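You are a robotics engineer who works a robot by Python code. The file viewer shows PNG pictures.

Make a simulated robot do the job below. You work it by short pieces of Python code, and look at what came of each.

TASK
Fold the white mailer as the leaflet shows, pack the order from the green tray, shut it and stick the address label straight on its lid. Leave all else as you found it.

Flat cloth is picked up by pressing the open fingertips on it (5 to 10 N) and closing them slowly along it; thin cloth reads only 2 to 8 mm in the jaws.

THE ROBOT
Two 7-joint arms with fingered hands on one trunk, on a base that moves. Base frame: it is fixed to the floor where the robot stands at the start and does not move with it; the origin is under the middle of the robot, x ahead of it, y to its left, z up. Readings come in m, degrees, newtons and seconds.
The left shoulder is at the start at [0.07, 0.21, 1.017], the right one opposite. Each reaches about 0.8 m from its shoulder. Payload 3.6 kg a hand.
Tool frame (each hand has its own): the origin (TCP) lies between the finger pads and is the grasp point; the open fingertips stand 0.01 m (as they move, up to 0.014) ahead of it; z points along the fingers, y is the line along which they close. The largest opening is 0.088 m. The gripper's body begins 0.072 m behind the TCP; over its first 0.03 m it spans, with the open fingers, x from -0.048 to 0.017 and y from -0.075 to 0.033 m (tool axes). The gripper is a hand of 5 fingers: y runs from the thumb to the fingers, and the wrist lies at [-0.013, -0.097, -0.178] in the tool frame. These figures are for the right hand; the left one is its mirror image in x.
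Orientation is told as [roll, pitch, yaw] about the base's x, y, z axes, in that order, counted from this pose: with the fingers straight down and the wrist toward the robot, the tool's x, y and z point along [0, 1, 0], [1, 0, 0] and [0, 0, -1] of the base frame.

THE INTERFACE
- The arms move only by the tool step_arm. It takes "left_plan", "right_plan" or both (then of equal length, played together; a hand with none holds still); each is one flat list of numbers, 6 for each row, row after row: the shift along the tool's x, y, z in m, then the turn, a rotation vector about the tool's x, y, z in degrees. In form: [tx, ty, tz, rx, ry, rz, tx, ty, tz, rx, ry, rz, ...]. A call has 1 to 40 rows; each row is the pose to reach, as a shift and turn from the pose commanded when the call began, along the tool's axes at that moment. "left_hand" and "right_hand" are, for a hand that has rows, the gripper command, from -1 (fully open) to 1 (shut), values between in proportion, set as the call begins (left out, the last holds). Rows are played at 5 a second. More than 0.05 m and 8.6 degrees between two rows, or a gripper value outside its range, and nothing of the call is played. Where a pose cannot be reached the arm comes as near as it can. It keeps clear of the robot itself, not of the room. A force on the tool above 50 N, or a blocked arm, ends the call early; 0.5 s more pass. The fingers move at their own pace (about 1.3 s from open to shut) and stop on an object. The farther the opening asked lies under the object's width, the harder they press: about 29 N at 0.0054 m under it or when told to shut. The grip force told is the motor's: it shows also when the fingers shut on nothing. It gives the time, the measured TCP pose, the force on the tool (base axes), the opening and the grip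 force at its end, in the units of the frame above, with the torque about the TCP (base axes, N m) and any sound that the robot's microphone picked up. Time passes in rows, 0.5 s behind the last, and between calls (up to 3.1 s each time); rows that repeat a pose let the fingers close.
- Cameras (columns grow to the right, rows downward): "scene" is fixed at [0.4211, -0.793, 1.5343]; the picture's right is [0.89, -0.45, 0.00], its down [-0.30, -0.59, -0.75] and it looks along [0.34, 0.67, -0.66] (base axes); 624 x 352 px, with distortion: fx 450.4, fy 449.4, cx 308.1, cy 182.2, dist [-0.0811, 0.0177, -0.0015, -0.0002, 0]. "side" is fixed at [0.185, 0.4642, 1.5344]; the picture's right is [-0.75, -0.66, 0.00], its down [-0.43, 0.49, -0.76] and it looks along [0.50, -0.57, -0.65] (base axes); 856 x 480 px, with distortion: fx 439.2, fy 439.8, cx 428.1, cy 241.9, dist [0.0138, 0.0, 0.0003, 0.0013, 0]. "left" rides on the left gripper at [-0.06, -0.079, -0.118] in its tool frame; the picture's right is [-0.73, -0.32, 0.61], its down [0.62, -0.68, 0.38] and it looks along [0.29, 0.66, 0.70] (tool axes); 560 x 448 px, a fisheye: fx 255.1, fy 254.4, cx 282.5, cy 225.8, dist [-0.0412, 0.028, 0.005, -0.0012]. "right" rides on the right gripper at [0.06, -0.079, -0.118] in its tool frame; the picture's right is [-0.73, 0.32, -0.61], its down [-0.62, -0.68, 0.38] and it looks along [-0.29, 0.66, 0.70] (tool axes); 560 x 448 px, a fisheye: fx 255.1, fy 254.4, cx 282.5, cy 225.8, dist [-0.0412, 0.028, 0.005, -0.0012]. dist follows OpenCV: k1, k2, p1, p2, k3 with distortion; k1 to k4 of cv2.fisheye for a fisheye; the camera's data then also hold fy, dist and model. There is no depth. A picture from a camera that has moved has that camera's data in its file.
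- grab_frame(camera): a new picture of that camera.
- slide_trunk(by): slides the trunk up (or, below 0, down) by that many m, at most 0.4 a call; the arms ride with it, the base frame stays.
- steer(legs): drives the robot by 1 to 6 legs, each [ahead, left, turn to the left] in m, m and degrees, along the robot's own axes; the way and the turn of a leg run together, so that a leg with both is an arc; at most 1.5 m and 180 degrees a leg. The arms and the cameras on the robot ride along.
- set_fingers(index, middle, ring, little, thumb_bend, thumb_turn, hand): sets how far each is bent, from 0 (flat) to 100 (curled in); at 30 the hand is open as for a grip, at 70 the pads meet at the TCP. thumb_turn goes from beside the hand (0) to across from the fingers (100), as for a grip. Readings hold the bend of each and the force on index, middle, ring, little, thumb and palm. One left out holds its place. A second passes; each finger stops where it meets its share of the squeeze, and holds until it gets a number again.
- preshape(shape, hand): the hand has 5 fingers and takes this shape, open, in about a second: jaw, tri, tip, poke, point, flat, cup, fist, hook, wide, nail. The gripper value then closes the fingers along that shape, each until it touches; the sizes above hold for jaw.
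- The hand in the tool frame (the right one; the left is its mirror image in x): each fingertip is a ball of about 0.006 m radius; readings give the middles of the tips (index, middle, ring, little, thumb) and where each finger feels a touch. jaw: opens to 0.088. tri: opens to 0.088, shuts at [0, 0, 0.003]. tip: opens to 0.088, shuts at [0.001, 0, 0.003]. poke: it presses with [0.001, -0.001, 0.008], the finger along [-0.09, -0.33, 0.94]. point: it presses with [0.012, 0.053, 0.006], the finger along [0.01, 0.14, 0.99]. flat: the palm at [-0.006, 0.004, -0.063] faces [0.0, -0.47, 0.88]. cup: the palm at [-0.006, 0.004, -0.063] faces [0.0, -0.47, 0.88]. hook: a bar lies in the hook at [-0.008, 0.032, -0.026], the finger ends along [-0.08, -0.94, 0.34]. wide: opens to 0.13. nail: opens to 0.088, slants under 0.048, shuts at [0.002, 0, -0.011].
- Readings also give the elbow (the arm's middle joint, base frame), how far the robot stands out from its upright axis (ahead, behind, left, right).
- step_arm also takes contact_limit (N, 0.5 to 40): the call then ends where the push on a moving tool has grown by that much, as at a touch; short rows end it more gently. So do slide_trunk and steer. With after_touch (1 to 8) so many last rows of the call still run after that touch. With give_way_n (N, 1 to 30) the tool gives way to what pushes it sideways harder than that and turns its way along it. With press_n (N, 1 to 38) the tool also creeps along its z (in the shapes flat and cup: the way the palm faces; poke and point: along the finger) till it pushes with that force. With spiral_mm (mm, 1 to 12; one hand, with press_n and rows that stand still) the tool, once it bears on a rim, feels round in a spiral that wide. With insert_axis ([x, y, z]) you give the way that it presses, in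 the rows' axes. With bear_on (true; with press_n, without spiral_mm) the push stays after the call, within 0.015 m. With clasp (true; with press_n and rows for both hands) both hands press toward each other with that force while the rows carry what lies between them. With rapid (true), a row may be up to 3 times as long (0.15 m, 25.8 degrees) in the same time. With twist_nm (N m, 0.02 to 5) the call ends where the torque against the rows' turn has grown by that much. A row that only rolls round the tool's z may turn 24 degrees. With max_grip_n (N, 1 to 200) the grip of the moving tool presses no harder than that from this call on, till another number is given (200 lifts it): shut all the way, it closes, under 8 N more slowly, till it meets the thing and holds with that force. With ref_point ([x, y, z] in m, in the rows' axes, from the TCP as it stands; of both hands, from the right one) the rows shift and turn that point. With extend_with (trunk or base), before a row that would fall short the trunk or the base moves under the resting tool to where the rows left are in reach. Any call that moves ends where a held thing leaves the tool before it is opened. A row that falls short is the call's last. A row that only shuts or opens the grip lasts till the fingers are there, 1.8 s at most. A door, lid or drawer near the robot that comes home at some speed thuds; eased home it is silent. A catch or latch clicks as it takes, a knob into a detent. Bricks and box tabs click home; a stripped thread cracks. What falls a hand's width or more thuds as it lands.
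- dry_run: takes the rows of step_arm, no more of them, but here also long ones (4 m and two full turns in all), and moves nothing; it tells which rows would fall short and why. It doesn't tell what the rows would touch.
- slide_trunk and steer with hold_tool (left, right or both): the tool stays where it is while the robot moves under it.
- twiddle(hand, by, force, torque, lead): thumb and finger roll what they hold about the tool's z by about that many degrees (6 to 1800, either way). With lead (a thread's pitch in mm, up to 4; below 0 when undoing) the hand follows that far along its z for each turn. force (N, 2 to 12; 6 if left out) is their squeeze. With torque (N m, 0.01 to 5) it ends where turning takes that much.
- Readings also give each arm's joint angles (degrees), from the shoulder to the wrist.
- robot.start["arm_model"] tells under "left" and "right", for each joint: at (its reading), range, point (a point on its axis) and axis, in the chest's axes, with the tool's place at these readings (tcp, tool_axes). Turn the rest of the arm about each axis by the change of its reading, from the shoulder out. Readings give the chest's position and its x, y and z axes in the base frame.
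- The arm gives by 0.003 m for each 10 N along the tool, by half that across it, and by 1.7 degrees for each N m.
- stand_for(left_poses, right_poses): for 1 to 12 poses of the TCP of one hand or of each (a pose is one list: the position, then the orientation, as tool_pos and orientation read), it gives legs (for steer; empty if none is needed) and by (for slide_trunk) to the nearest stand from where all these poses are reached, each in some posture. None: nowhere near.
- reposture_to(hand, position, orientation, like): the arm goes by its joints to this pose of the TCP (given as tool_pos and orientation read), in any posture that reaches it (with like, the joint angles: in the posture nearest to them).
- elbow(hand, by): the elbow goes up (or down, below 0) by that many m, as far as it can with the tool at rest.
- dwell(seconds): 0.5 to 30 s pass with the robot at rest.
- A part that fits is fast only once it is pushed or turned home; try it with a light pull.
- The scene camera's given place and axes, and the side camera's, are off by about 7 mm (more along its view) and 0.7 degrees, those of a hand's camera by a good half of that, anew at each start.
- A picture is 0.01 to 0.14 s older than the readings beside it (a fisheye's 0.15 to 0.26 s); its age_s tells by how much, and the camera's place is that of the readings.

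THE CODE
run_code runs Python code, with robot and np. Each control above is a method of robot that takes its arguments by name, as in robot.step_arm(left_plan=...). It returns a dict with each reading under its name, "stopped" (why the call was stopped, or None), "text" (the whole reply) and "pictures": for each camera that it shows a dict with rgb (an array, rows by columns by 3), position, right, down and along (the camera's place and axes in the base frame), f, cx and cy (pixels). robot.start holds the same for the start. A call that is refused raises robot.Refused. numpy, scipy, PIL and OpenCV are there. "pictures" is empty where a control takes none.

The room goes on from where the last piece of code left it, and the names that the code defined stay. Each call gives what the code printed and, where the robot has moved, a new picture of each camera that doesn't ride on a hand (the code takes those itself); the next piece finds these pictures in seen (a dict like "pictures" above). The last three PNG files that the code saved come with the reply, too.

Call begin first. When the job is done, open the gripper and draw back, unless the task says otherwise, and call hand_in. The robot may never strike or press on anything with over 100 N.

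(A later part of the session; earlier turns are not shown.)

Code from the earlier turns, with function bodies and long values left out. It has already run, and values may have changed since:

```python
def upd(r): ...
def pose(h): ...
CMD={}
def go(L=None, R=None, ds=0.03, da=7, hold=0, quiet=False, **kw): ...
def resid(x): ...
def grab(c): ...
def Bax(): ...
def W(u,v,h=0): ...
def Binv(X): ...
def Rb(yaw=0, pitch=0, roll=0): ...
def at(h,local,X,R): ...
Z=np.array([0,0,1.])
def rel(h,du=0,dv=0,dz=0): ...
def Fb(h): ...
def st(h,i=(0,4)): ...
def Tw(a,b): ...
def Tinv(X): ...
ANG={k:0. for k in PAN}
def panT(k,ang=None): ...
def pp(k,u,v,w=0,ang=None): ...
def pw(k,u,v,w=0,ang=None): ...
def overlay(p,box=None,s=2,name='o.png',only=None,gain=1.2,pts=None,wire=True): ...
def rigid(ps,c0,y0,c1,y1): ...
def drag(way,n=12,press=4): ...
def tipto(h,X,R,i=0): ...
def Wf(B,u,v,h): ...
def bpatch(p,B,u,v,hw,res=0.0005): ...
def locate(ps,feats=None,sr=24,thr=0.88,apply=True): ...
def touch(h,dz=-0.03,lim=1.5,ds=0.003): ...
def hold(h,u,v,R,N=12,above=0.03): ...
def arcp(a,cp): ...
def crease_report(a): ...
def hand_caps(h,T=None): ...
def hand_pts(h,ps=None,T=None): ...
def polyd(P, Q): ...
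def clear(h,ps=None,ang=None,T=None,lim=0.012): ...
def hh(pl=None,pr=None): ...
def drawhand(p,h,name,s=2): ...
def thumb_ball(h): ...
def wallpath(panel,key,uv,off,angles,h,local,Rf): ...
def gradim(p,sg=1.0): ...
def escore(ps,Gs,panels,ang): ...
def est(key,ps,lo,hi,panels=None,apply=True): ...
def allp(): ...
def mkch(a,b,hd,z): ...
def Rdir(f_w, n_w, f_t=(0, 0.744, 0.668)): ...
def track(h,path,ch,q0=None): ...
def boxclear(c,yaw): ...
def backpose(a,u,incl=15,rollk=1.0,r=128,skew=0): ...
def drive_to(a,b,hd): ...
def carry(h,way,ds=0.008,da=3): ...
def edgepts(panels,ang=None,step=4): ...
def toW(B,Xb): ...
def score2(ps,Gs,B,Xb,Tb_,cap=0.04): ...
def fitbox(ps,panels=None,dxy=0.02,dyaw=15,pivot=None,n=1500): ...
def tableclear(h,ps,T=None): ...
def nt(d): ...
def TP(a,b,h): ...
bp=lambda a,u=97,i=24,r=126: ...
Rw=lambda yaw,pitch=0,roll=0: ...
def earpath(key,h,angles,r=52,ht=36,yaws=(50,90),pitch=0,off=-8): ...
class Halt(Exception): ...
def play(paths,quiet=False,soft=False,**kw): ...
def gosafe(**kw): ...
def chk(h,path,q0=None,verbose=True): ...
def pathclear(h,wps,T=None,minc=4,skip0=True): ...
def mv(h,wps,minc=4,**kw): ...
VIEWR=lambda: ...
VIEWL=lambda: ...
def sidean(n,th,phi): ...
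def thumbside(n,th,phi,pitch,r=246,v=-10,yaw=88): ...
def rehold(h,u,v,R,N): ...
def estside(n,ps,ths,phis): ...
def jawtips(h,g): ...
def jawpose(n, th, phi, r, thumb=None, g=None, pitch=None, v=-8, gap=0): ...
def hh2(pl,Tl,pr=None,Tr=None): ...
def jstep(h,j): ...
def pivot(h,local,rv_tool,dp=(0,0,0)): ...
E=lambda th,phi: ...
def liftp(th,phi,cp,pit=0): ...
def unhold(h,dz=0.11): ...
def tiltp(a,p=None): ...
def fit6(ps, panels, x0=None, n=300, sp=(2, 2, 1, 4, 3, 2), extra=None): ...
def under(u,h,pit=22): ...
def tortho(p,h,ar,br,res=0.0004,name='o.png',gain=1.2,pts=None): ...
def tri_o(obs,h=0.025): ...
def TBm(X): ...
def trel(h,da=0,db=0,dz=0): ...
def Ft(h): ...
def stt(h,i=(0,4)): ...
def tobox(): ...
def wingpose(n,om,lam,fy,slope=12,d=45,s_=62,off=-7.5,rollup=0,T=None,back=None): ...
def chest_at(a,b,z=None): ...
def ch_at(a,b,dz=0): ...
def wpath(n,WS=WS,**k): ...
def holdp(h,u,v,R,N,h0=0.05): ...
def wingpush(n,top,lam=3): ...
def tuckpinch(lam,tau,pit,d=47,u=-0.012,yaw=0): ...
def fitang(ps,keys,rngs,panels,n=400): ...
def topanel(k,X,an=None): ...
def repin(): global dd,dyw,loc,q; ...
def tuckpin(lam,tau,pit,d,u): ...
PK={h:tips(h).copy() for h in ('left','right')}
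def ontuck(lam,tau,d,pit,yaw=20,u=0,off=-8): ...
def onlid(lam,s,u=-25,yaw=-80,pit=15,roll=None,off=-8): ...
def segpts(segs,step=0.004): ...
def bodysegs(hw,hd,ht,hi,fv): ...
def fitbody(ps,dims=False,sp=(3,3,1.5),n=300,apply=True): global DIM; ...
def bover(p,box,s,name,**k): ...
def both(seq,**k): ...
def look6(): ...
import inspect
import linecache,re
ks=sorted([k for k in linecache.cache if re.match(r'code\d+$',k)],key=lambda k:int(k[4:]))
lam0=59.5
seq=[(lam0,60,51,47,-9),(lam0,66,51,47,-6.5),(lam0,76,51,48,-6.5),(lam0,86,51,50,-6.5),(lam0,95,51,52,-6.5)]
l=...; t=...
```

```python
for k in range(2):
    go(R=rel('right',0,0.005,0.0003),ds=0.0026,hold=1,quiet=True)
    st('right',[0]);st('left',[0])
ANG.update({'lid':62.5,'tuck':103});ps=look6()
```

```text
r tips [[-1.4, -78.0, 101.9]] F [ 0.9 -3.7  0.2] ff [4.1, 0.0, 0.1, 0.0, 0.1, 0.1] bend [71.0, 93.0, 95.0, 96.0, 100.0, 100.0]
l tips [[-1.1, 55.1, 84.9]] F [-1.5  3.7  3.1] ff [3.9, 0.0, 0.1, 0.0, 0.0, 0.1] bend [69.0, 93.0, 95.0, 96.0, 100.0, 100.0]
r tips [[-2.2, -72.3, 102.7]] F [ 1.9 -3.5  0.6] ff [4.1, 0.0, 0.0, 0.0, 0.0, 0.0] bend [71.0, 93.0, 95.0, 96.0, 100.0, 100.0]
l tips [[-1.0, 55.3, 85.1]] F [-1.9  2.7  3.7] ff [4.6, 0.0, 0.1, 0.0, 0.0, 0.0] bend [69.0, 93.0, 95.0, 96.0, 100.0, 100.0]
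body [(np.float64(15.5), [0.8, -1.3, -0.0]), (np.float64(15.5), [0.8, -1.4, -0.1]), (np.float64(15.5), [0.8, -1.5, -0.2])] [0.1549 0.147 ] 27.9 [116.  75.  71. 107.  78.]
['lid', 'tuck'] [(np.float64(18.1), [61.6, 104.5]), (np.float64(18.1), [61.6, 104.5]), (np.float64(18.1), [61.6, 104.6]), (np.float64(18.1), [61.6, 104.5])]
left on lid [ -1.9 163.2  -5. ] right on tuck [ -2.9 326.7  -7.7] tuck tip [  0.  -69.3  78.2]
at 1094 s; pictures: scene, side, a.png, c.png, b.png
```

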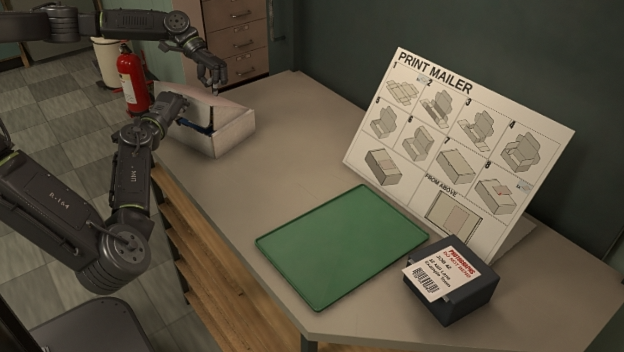

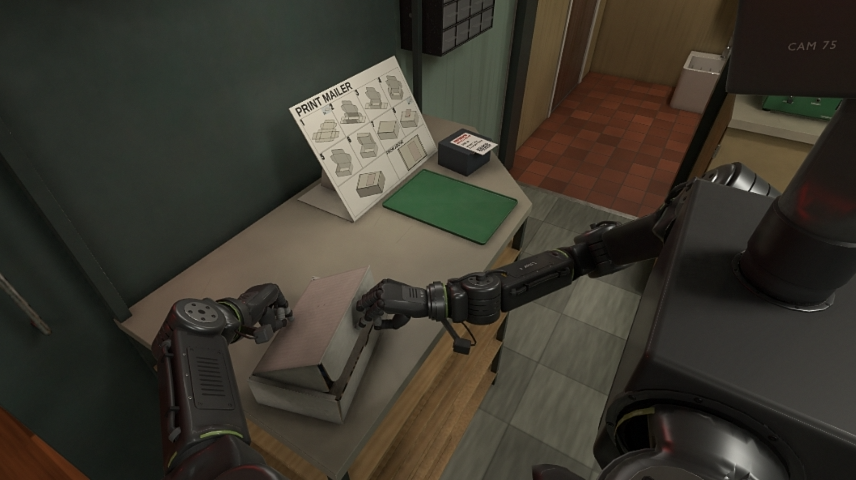

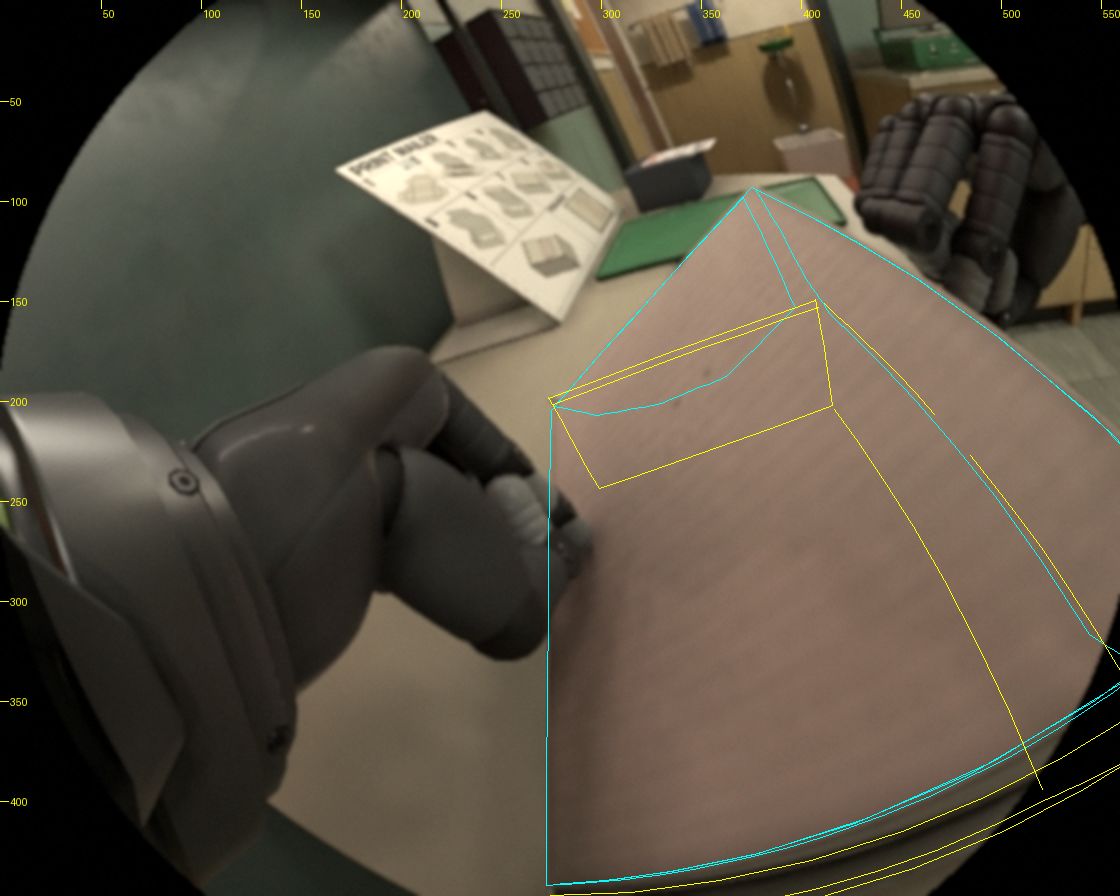

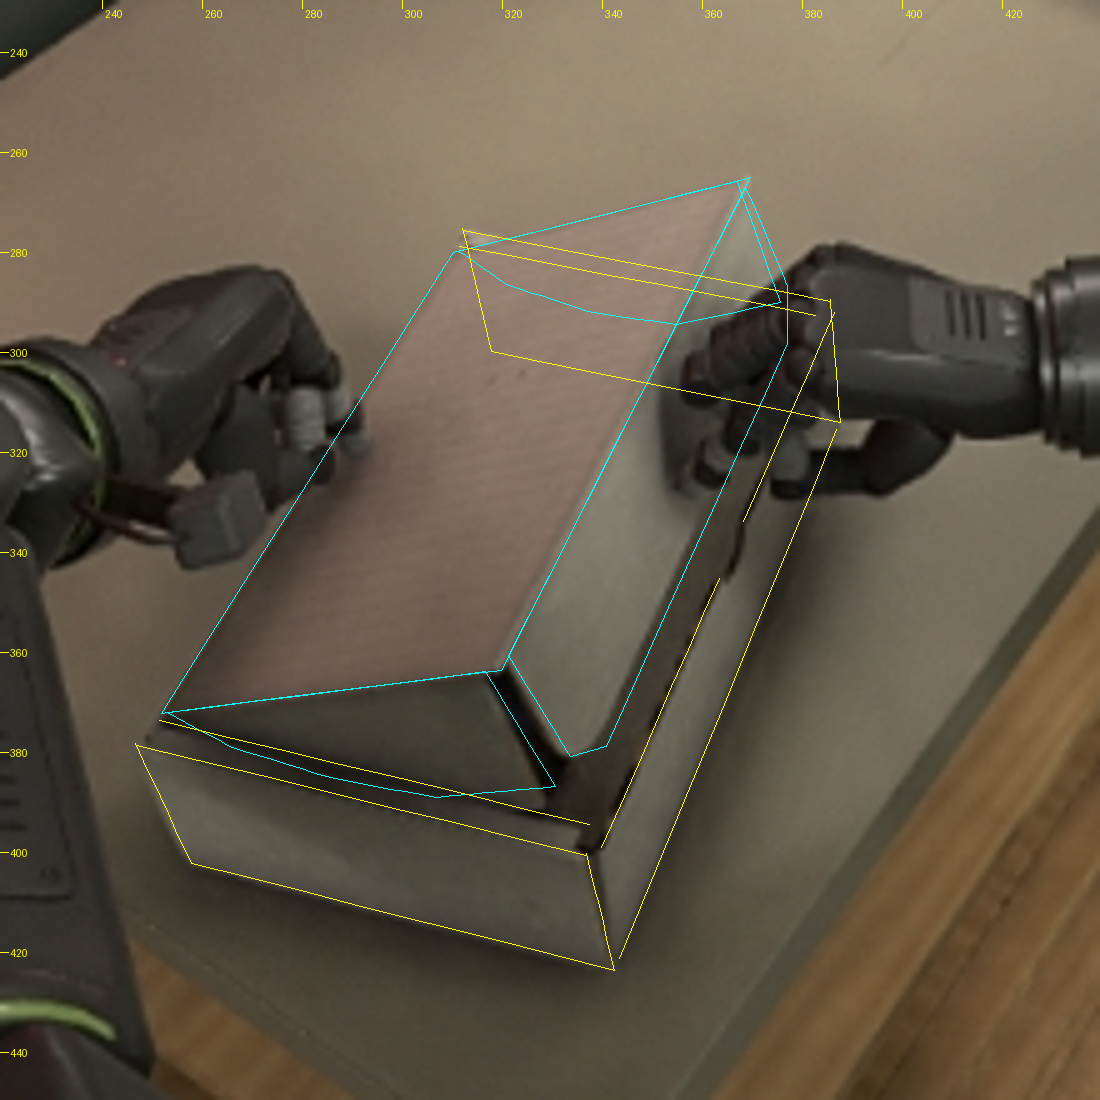

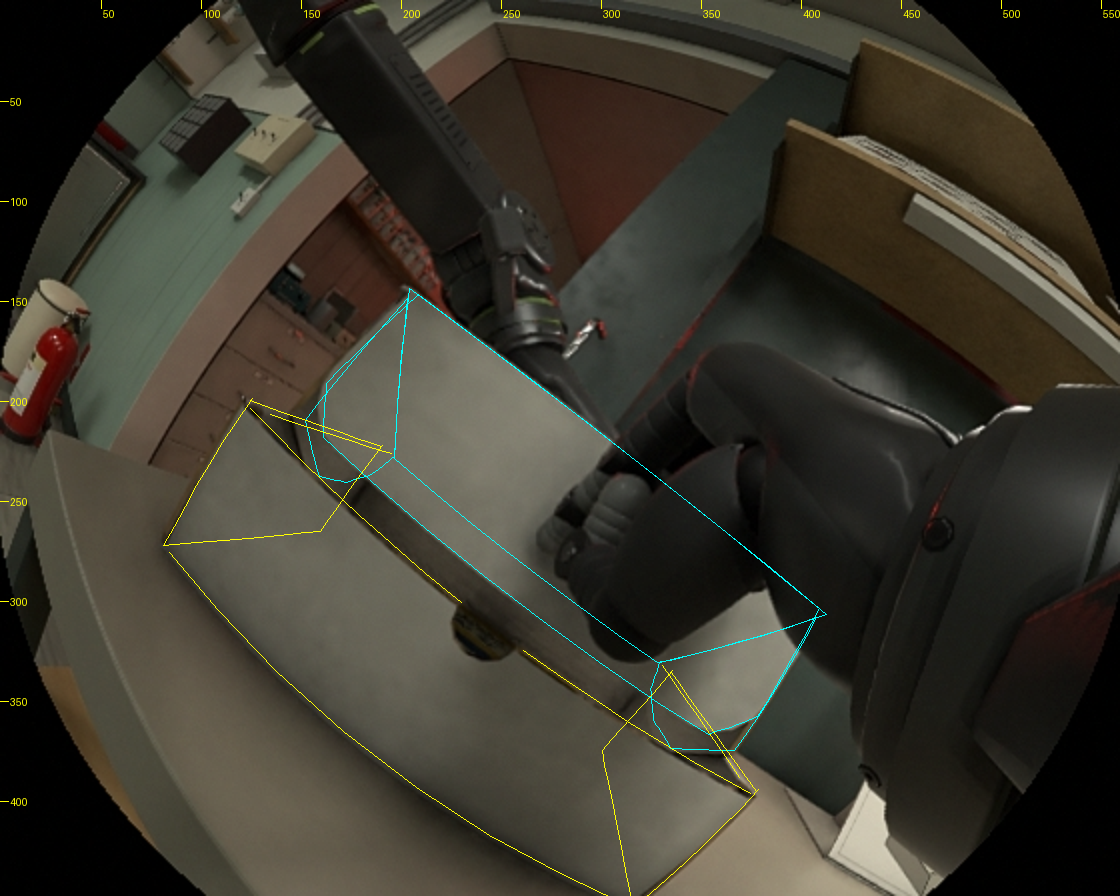

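```python
R0=CMD['right'];L0=CMD['left']
def dR(l,t=104.5): return pw('tuck',0,286+41,-7.5,ANG|{'lid':l,'tuck':t})-pw('tuck',0,286+41,-7.5,ANG|{'lid':61.6,'tuck':104.5})
def dL(l): return pw('lid',0,141+23,-7.5,ANG|{'lid':l})-pw('lid',0,141+23,-7.5,ANG|{'lid':61.6})
for l,ex in [(64,0.0003),(66.5,0.0006),(69,0.001)]:
    go(R=(R0[0]+dR(l),R0[1]),L=(L0[0]+dL(l)-ex*Z,L0[1]),ds=0.003,hold=1,quiet=True);st('right',[0]);st('left',[0])
    if np.linalg.norm(Fb('right'))>8: break
ANG.update({'lid':l,'tuck':104});ps=look6()
```

```text
Traceback (most recent call last):
  File "code7", line 61, in go
    return play(paths,quiet=quiet,**kw)
  File "code64", line 9, in play
    tgt=pt[i:i+40][-1];m=pose(h);F=np.array(S[h+'_ft_force']);far=np.linalg.norm(m[0]-tgt[0])>0.008+0.0004*np.linalg.norm(F)
                         ~~~~^^^
  File "code5", line 10, in pose
    def pose(h): return np.array(S[h+'_tool_pos'],float),Rt(S[h+'_orientation'])
                                                         ~~^^^^^^^^^^^^^^^^^^^^^
  File "code5", line 3, in Rt
    def Rt(rpy): return Rot.from_euler('xyz',rpy,degrees=True).as_matrix()@R0
                        ~~~~~~~~~~~~~~~~~~~~~~~~~~~~~~~~~~~~~~~~~~~~~~~~~~^~~
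ValueError: setting an array element with a sequence. The requested array has an inhomogeneous shape after 2 dimensions. The detected shape was (2, 3) + inhomogeneous part.
at 1095 s; pictures: scene, side
```

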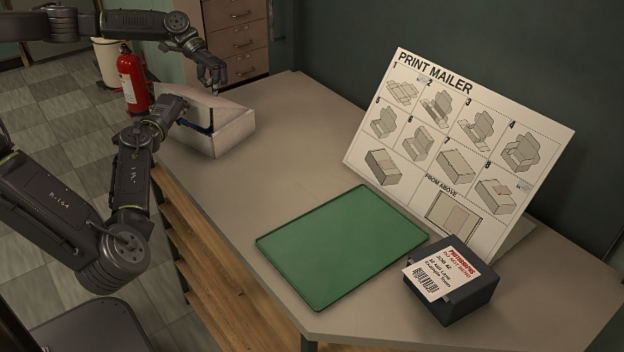

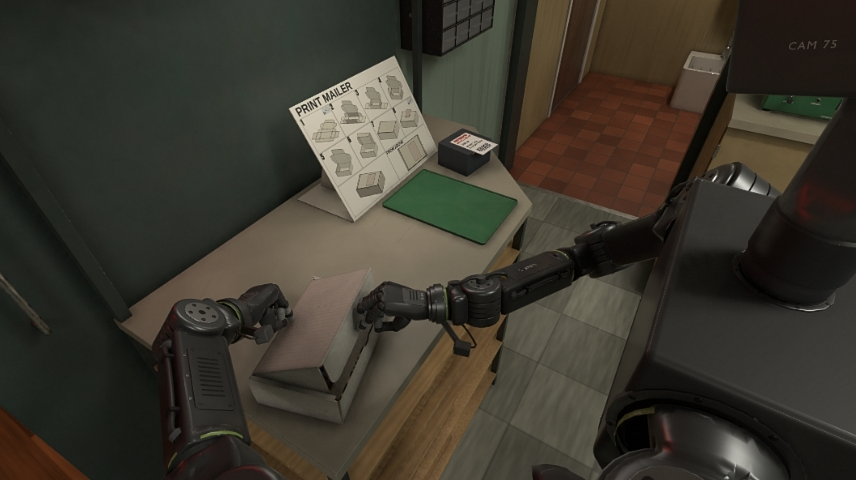

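```python
RS_=R0;LS_=L0
R0=np.array([[0,1,0],[1,0,0],[0,0,-1.]]).T
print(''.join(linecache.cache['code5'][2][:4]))
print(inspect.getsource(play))
import types
used=set()
for n,f in list(globals().items()):
    if isinstance(f,types.FunctionType) and f.__code__.co_filename.startswith('code'):
        def names(c):
            s=set(c.co_names)
            for k in c.co_consts:
                if isinstance(k,types.CodeType): s|=names(k)
            return s
        used|={x for x in names(f.__code__) if x in globals() and not callable(globals()[x])}
print(sorted(used))
print(CMD['right'][0]-RS_[0],dR(64),pose('right')[0]-RS_[0]);print(CMD['left'][0]-LS_[0],dL(64),pose('left')[0]-LS_[0])
st('right',[0]);st('left',[0])
```

```text
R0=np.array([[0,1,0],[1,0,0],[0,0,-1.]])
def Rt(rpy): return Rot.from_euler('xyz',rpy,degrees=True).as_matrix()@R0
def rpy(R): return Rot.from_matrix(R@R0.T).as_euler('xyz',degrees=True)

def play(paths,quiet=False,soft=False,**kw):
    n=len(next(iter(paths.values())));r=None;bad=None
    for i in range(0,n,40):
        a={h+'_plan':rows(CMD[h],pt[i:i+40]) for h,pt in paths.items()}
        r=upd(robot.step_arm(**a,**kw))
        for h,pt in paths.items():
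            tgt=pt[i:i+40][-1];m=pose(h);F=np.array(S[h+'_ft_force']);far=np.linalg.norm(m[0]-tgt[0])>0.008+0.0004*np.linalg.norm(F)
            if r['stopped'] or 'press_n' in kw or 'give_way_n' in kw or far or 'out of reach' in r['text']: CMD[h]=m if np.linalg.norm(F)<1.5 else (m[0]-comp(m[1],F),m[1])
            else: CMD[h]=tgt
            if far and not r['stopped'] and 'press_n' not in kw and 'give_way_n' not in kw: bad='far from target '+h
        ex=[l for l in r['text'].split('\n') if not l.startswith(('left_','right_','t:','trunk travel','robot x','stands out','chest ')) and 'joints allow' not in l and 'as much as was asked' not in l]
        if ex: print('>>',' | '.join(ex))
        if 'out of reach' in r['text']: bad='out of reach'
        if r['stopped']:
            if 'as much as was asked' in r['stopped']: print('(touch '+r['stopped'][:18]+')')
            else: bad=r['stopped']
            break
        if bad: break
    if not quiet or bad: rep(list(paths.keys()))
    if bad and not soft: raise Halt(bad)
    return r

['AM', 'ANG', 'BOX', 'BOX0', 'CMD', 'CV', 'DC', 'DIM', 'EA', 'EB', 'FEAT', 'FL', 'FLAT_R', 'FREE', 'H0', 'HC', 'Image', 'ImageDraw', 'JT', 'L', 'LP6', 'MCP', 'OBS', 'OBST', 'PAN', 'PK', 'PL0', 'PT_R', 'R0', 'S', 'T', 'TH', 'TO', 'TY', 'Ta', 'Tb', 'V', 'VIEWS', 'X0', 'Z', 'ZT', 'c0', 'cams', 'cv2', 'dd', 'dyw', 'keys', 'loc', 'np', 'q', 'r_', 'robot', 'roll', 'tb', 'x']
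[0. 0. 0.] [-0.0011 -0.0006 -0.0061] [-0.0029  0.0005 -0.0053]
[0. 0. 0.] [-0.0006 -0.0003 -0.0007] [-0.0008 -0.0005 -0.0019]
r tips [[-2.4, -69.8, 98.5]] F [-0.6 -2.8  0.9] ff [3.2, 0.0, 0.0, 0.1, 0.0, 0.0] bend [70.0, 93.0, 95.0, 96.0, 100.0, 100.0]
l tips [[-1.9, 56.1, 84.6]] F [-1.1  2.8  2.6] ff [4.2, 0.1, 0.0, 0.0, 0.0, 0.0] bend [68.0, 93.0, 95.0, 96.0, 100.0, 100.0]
at 1095 s; pictures: none, as the robot has not moved
```

```python
CMD['right']=(RS_[0]+dR(64),RS_[1]);CMD['left']=(LS_[0]+dL(64)-0.0003*Z,LS_[1])
U_,V_=Bax()
for l,ex in [(66.5,0.0006),(69,0.001)]:
    go(R=(RS_[0]+dR(l)-0.001*V_,RS_[1]),L=(LS_[0]+dL(l)-ex*Z,LS_[1]),ds=0.003,hold=1,quiet=True);st('right',[0]);st('left',[0])
    if np.linalg.norm(Fb('right'))>8: break
ANG.update({'lid':l,'tuck':105});ps=look6()
```

```text
r tips [[-3.1, -73.5, 89.6]] F [-0.7 -2.4  0.2] ff [3.2, 0.0, 0.1, 0.1, 0.0, 0.1] bend [71.0, 93.0, 95.0, 96.0, 100.0, 100.0]
l tips [[-1.7, 54.3, 82.8]] F [-1.6  3.1  3.9] ff [5.1, 0.0, 0.1, 0.0, 0.1, 0.1] bend [68.0, 93.0, 95.0, 96.0, 100.0, 100.0]
r tips [[-2.7, -74.2, 84.0]] F [-0.3 -3.6 -0.7] ff [3.1, 0.0, 0.0, 0.0, 0.0, 0.1] bend [71.0, 93.0, 95.0, 96.0, 100.0, 100.0]
l tips [[-0.8, 54.7, 83.2]] F [-0.4  2.6  5.4] ff [5.7, 0.0, 0.0, 0.0, 0.1, 0.0] bend [69.0, 93.0, 95.0, 96.0, 100.0, 100.0]
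body [(np.float64(16.2), [0.6, 1.7, -0.4]), (np.float64(16.2), [0.6, 1.8, -0.5]), (np.float64(16.2), [0.6, 1.8, -0.5])] [0.155  0.1488] 27.5 [116.  75.  71. 107.  78.]
['lid', 'tuck'] [(np.float64(16.2), [69.0, 101.5]), (np.float64(16.2), [68.9, 101.4]), (np.float64(16.2), [68.9, 101.5]), (np.float64(16.2), [69.0, 101.4])]
left on lid [ -1.7 165.   -4.7] right on tuck [ -2.8 327.1  -7.7] tuck tip [  0.  -72.4  60.2]
at 1098 s; pictures: scene, side, a.png, c.png, b.png
```

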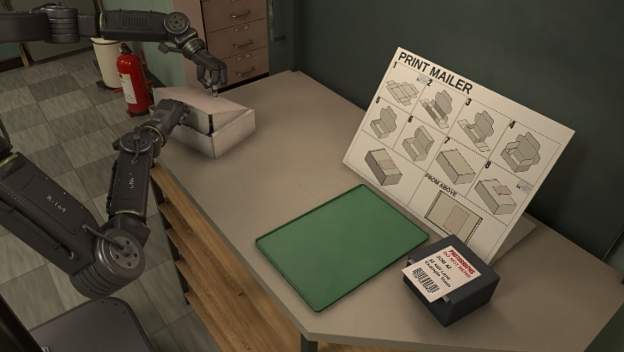

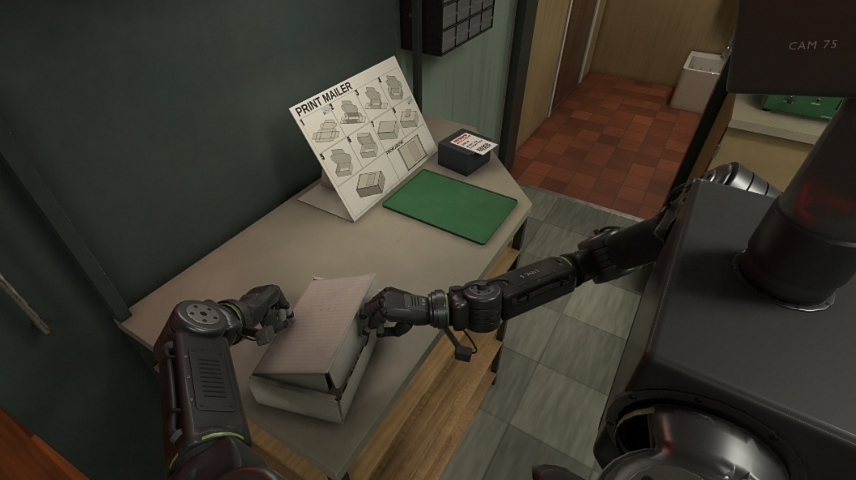

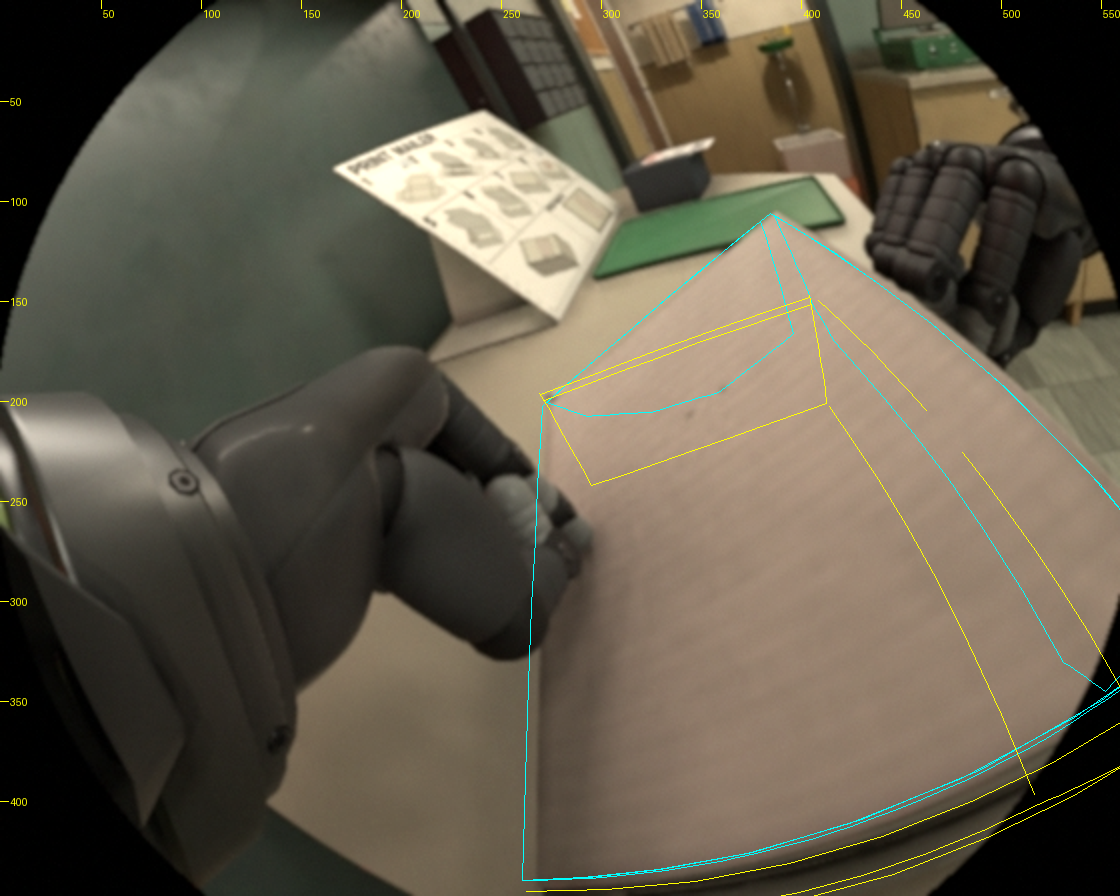

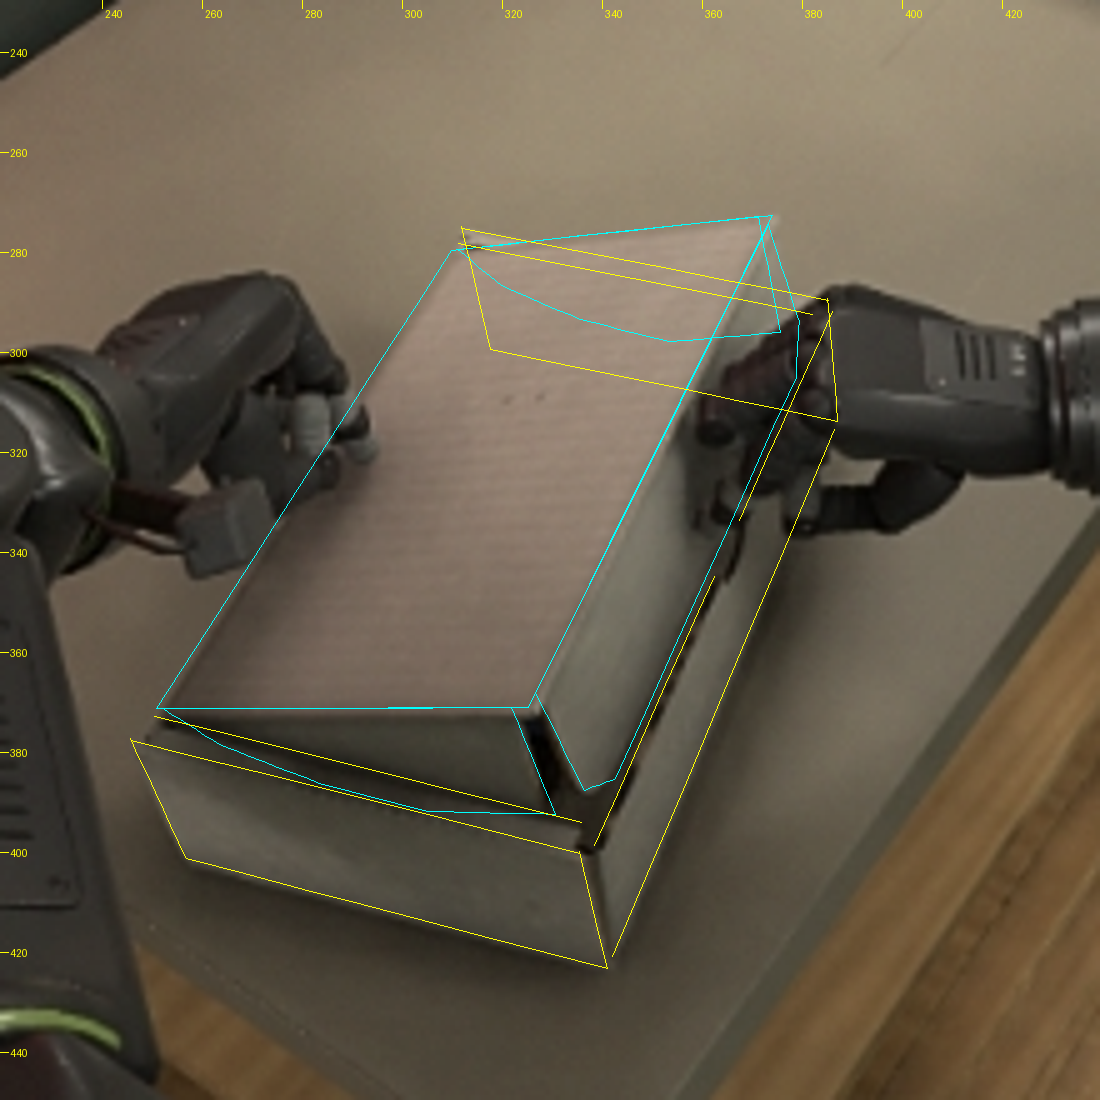

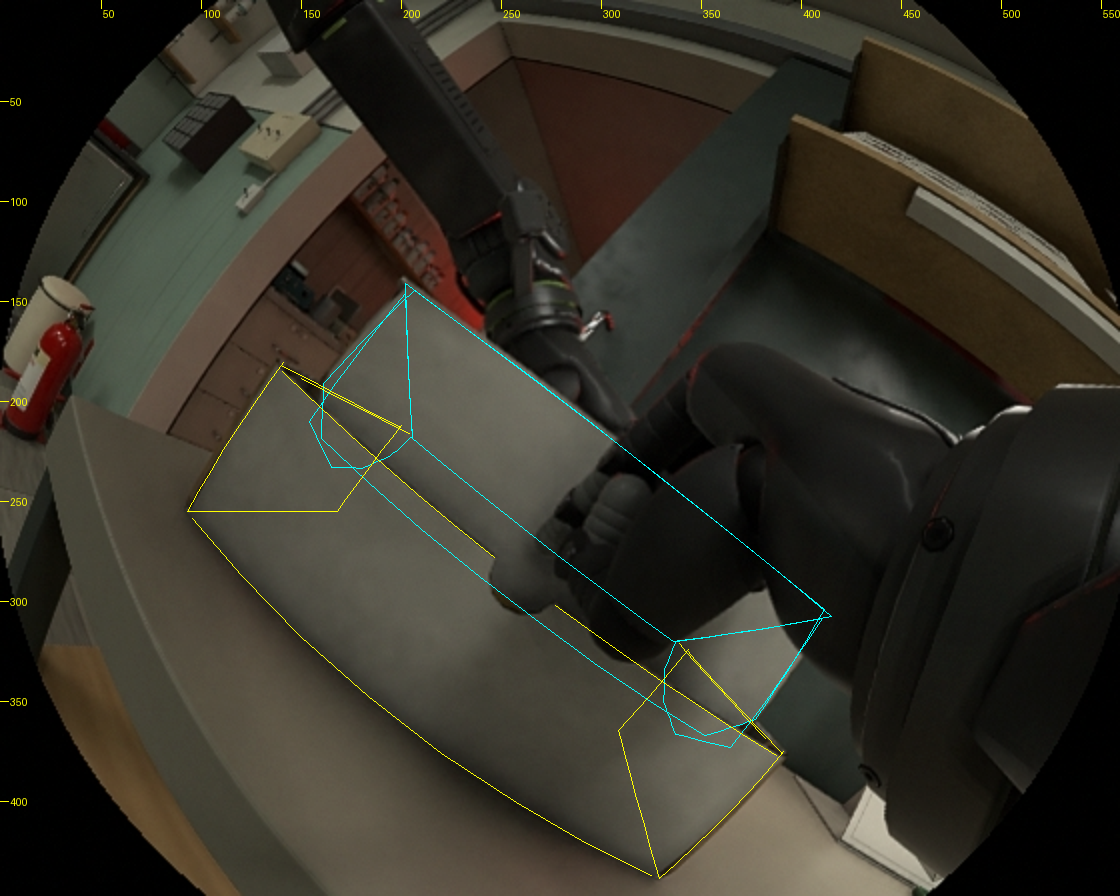

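```python
go(L=rel('left',0,-0.0008,-0.002),R=rel('right',0,-0.001,-0.001),ds=0.002,hold=1,quiet=True);st('right',[0]);st('left',[0])
go(L=rel('left',0,-0.0003,-0.001),R=rel('right',0,-0.006,-0.001),ds=0.002,hold=1,quiet=True);st('right',[0]);st('left',[0])
go(R=rel('right',0,-0.015,0.003),ds=0.003,hold=1,quiet=True);st('right',[0]);st('left',[0])
ANG.update({'lid':73,'tuck':96});ps=look6()
```

```text
r tips [[-3.6, -76.5, 82.8]] F [-0.1 -2.3 -0.9] ff [2.4, 0.1, 0.1, 0.0, 0.0, 0.1] bend [71.0, 93.0, 95.0, 96.0, 100.0, 100.0]
l tips [[-1.7, 53.0, 83.0]] F [-0.9  3.4  7. ] ff [8.5, 0.1, 0.0, 0.0, 0.1, 0.1] bend [69.0, 93.0, 95.0, 96.0, 100.0, 100.0]
r tips [[-4.8, -80.4, 81.1]] F [ 0.  -1.5  0. ] ff [1.3, 0.0, 0.0, 0.0, 0.1, 0.0] bend [71.0, 93.0, 95.0, 96.0, 100.0, 100.0]
l tips [[-2.8, 52.0, 81.4]] F [-1.7  3.5  9.5] ff [10.7, 0.0, 0.1, 0.1, 0.0, 0.0] bend [68.0, 93.0, 95.0, 96.0, 100.0, 100.0]
r tips [[-2.6, -99.3, 83.9]] F [ 0.2 -0.   0.7] ff [0.0, 0.0, 0.1, 0.1, 0.1, 0.0] bend [71.0, 93.0, 95.0, 96.0, 100.0, 100.0]
l tips [[-2.7, 52.0, 81.4]] F [-3.   4.5  9.6] ff [10.6, 0.1, 0.0, 0.1, 0.0, 0.0] bend [69.0, 93.0, 95.0, 96.0, 100.0, 100.0]
body [(np.float64(15.1), [-0.5, -0.8, 0.1]), (np.float64(15.0), [3.0, 0.2, 0.2]), (np.float64(15.0), [3.0, 0.1, 0.3])] [0.1548 0.1479] 27.6 [116.  75.  71. 107.  78.]
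['lid', 'tuck'] [(np.float64(15.5), [70.4, 102.0]), (np.float64(15.5), [70.4, 101.9]), (np.float64(15.5), [70.3, 101.5]), (np.float64(15.5), [70.3, 101.9])]
left on lid [ -2.1 164.5  -3.6] right on tuck [ -2.3 326.6 -30.5] tuck tip [  0.  -71.5  56.5]
at 1102 s; pictures: scene, side, a.png, c.png, b.png
```

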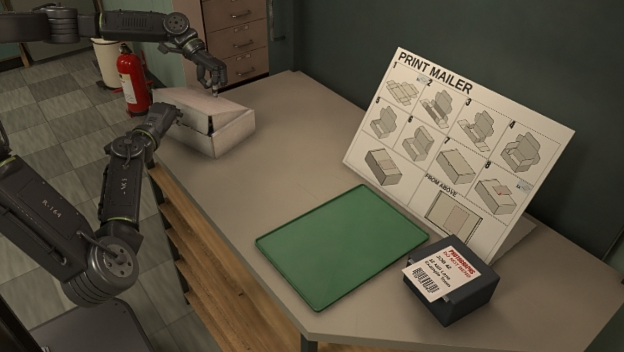

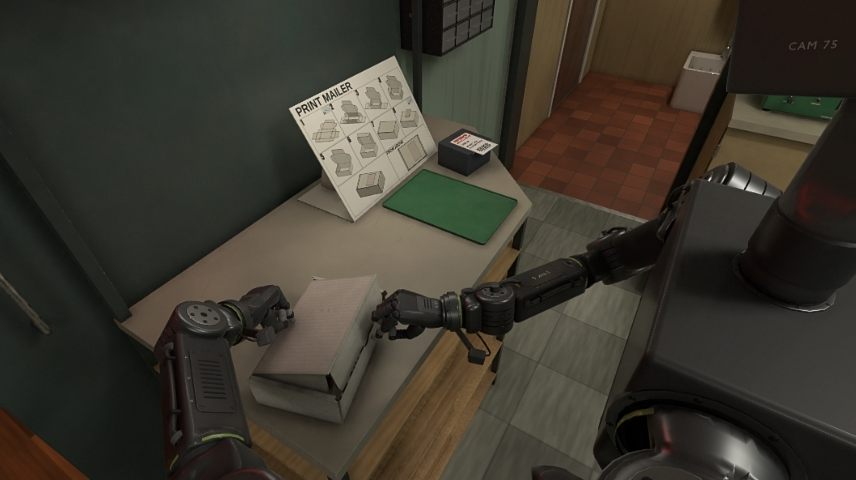

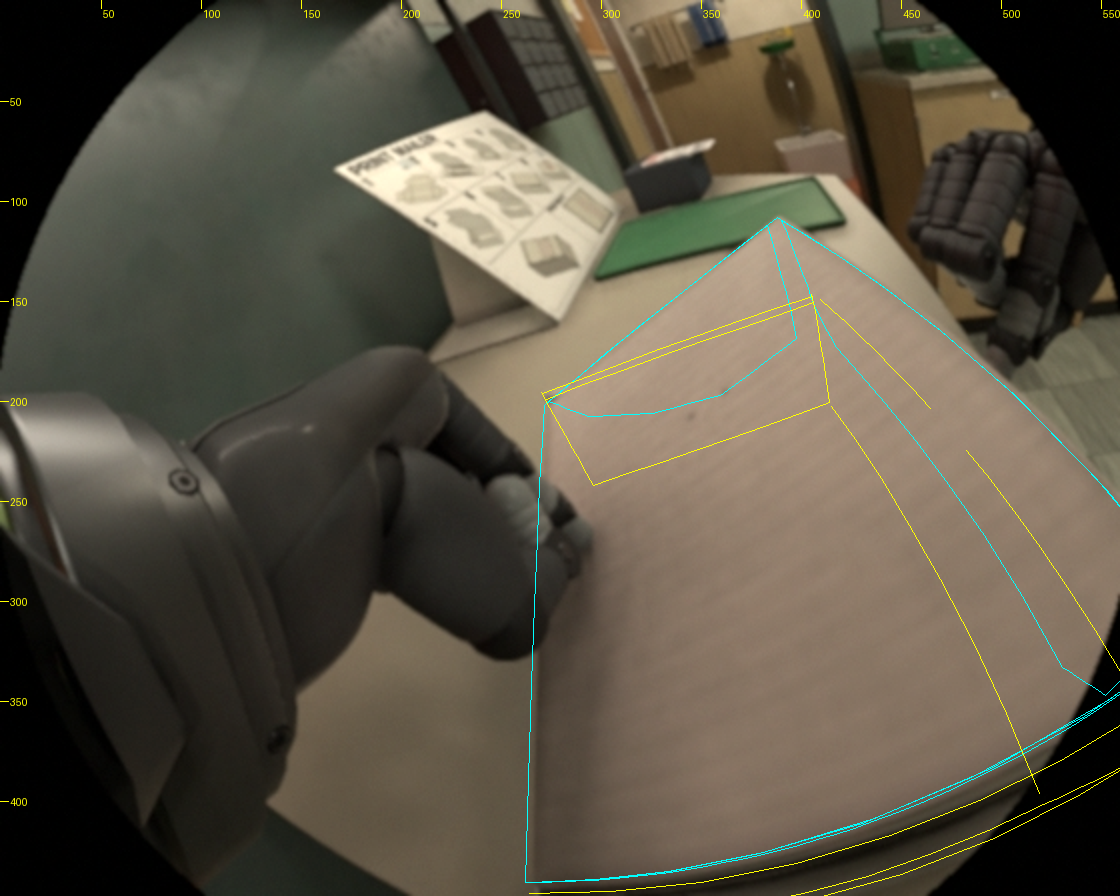

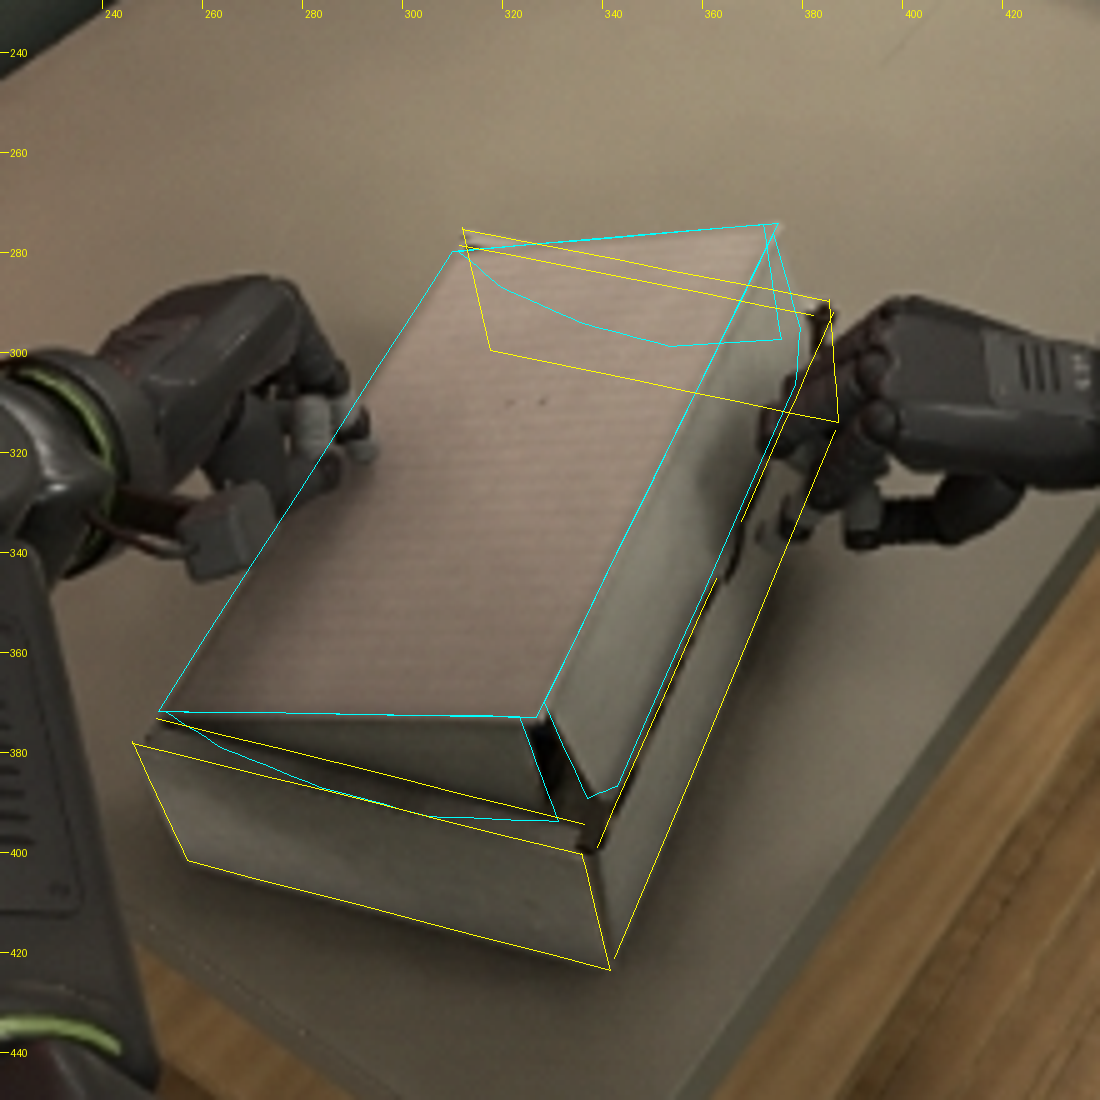

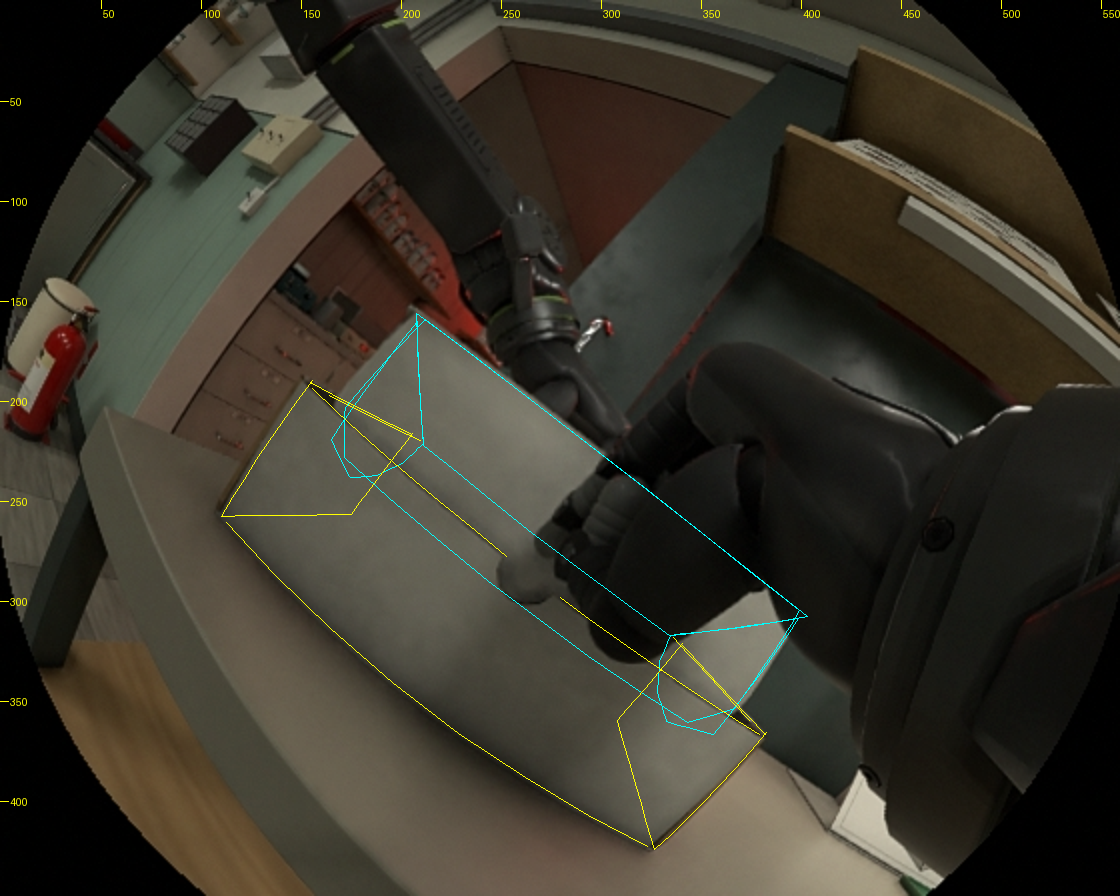

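```python
def onlidR(lam,s,u=0,yaw=20,pit=15,off=-8):
    an=ANG|{'lid':lam};return at('right',PK['right'][0],pw('lid',u,141+s,off,an),Rb(yaw,pit))
p1=at('right',PK['right'][0],W(0,-0.105,0.15),Rb(20,30));p2=onlidR(70.4,122,off=-25,pit=15);p3=onlidR(70.4,122,off=-10,pit=15)
mv('right',[p1,p2],ds=0.015);go(R=p3,ds=0.005,hold=1,quiet=True);st('right',[0])
for l in (73,76,79,82):
    go(R=onlidR(l,122,pit=15,off=-7),ds=0.003,hold=1,quiet=True);print(l);st('right',[0]);st('left',[0])
    if np.linalg.norm(Fb('right'))>9: break
ANG.update({'lid':l,'tuck':96});ps=look6()
```

```text
r tips [[-4.0, -38.2, 121.0]] F [-0.5  0.3  0.1] ff [0.0, 0.1, 0.1, 0.0, 0.0, 0.0] bend [72.0, 93.0, 95.0, 96.0, 100.0, 100.0]
73
r tips [[-3.6, -35.0, 114.5]] F [ 0.5 -0.1 -0.1] ff [0.1, 0.0, 0.0, 0.1, 0.1, 0.0] bend [67.0, 93.0, 95.0, 96.0, 100.0, 100.0]
l tips [[-2.1, 52.6, 81.1]] F [-1.8  4.   9.2] ff [9.7, 0.0, 0.0, 0.1, 0.1, 0.0] bend [68.0, 93.0, 95.0, 96.0, 100.0, 100.0]
76
r tips [[-2.0, -43.7, 108.0]] F [0.3 0.3 0.9] ff [0.8, 0.0, 0.0, 0.0, 0.0, 0.0] bend [71.0, 93.0, 95.0, 96.0, 100.0, 100.0]
l tips [[-2.1, 52.2, 79.8]] F [-2.6  2.4  6.1] ff [7.2, 0.0, 0.0, 0.1, 0.0, 0.0] bend [68.0, 93.0, 95.0, 96.0, 100.0, 100.0]
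79
r tips [[-1.2, -44.1, 102.8]] F [0.3 0.5 1.2] ff [0.9, 0.1, 0.0, 0.0, 0.0, 0.1] bend [70.0, 93.0, 95.0, 96.0, 100.0, 100.0]
l tips [[-1.6, 52.6, 77.9]] F [-1.   1.5  4.8] ff [5.3, 0.0, 0.0, 0.0, 0.0, 0.1] bend [68.0, 93.0, 95.0, 96.0, 100.0, 100.0]
82
r tips [[-2.7, -42.8, 96.4]] F [-0.8  0.9  0.9] ff [1.5, 0.1, 0.0, 0.1, 0.0, 0.0] bend [70.0, 93.0, 95.0, 96.0, 100.0, 100.0]
l tips [[-1.6, 52.2, 78.6]] F [-0.7  0.2  2.6] ff [3.4, 0.1, 0.1, 0.0, 0.0, 0.0] bend [68.0, 93.0, 95.0, 96.0, 100.0, 100.0]
body [(np.float64(17.7), [-0.5, -2.4, -0.2]), (np.float64(17.7), [-0.3, -2.0, -0.1]), (np.float64(17.5), [2.7, -2.1, 0.5])] [0.155  0.1454] 27.4 [116.  75.  71. 107.  78.]
['lid', 'tuck'] [(np.float64(16.5), [80.1, 104.4]), (np.float64(16.0), [80.2, 93.1]), (np.float64(15.9), [80.1, 82.5]), (np.float64(15.9), [80.1, 82.5])]
left on lid [ -1.4 161.2  -5. ] right on tuck [ -2.1 287.8  28.6] tuck tip [  0.  -64.5  32.3]
at 1111 s; pictures: scene, side, a.png, c.png, b.png
```

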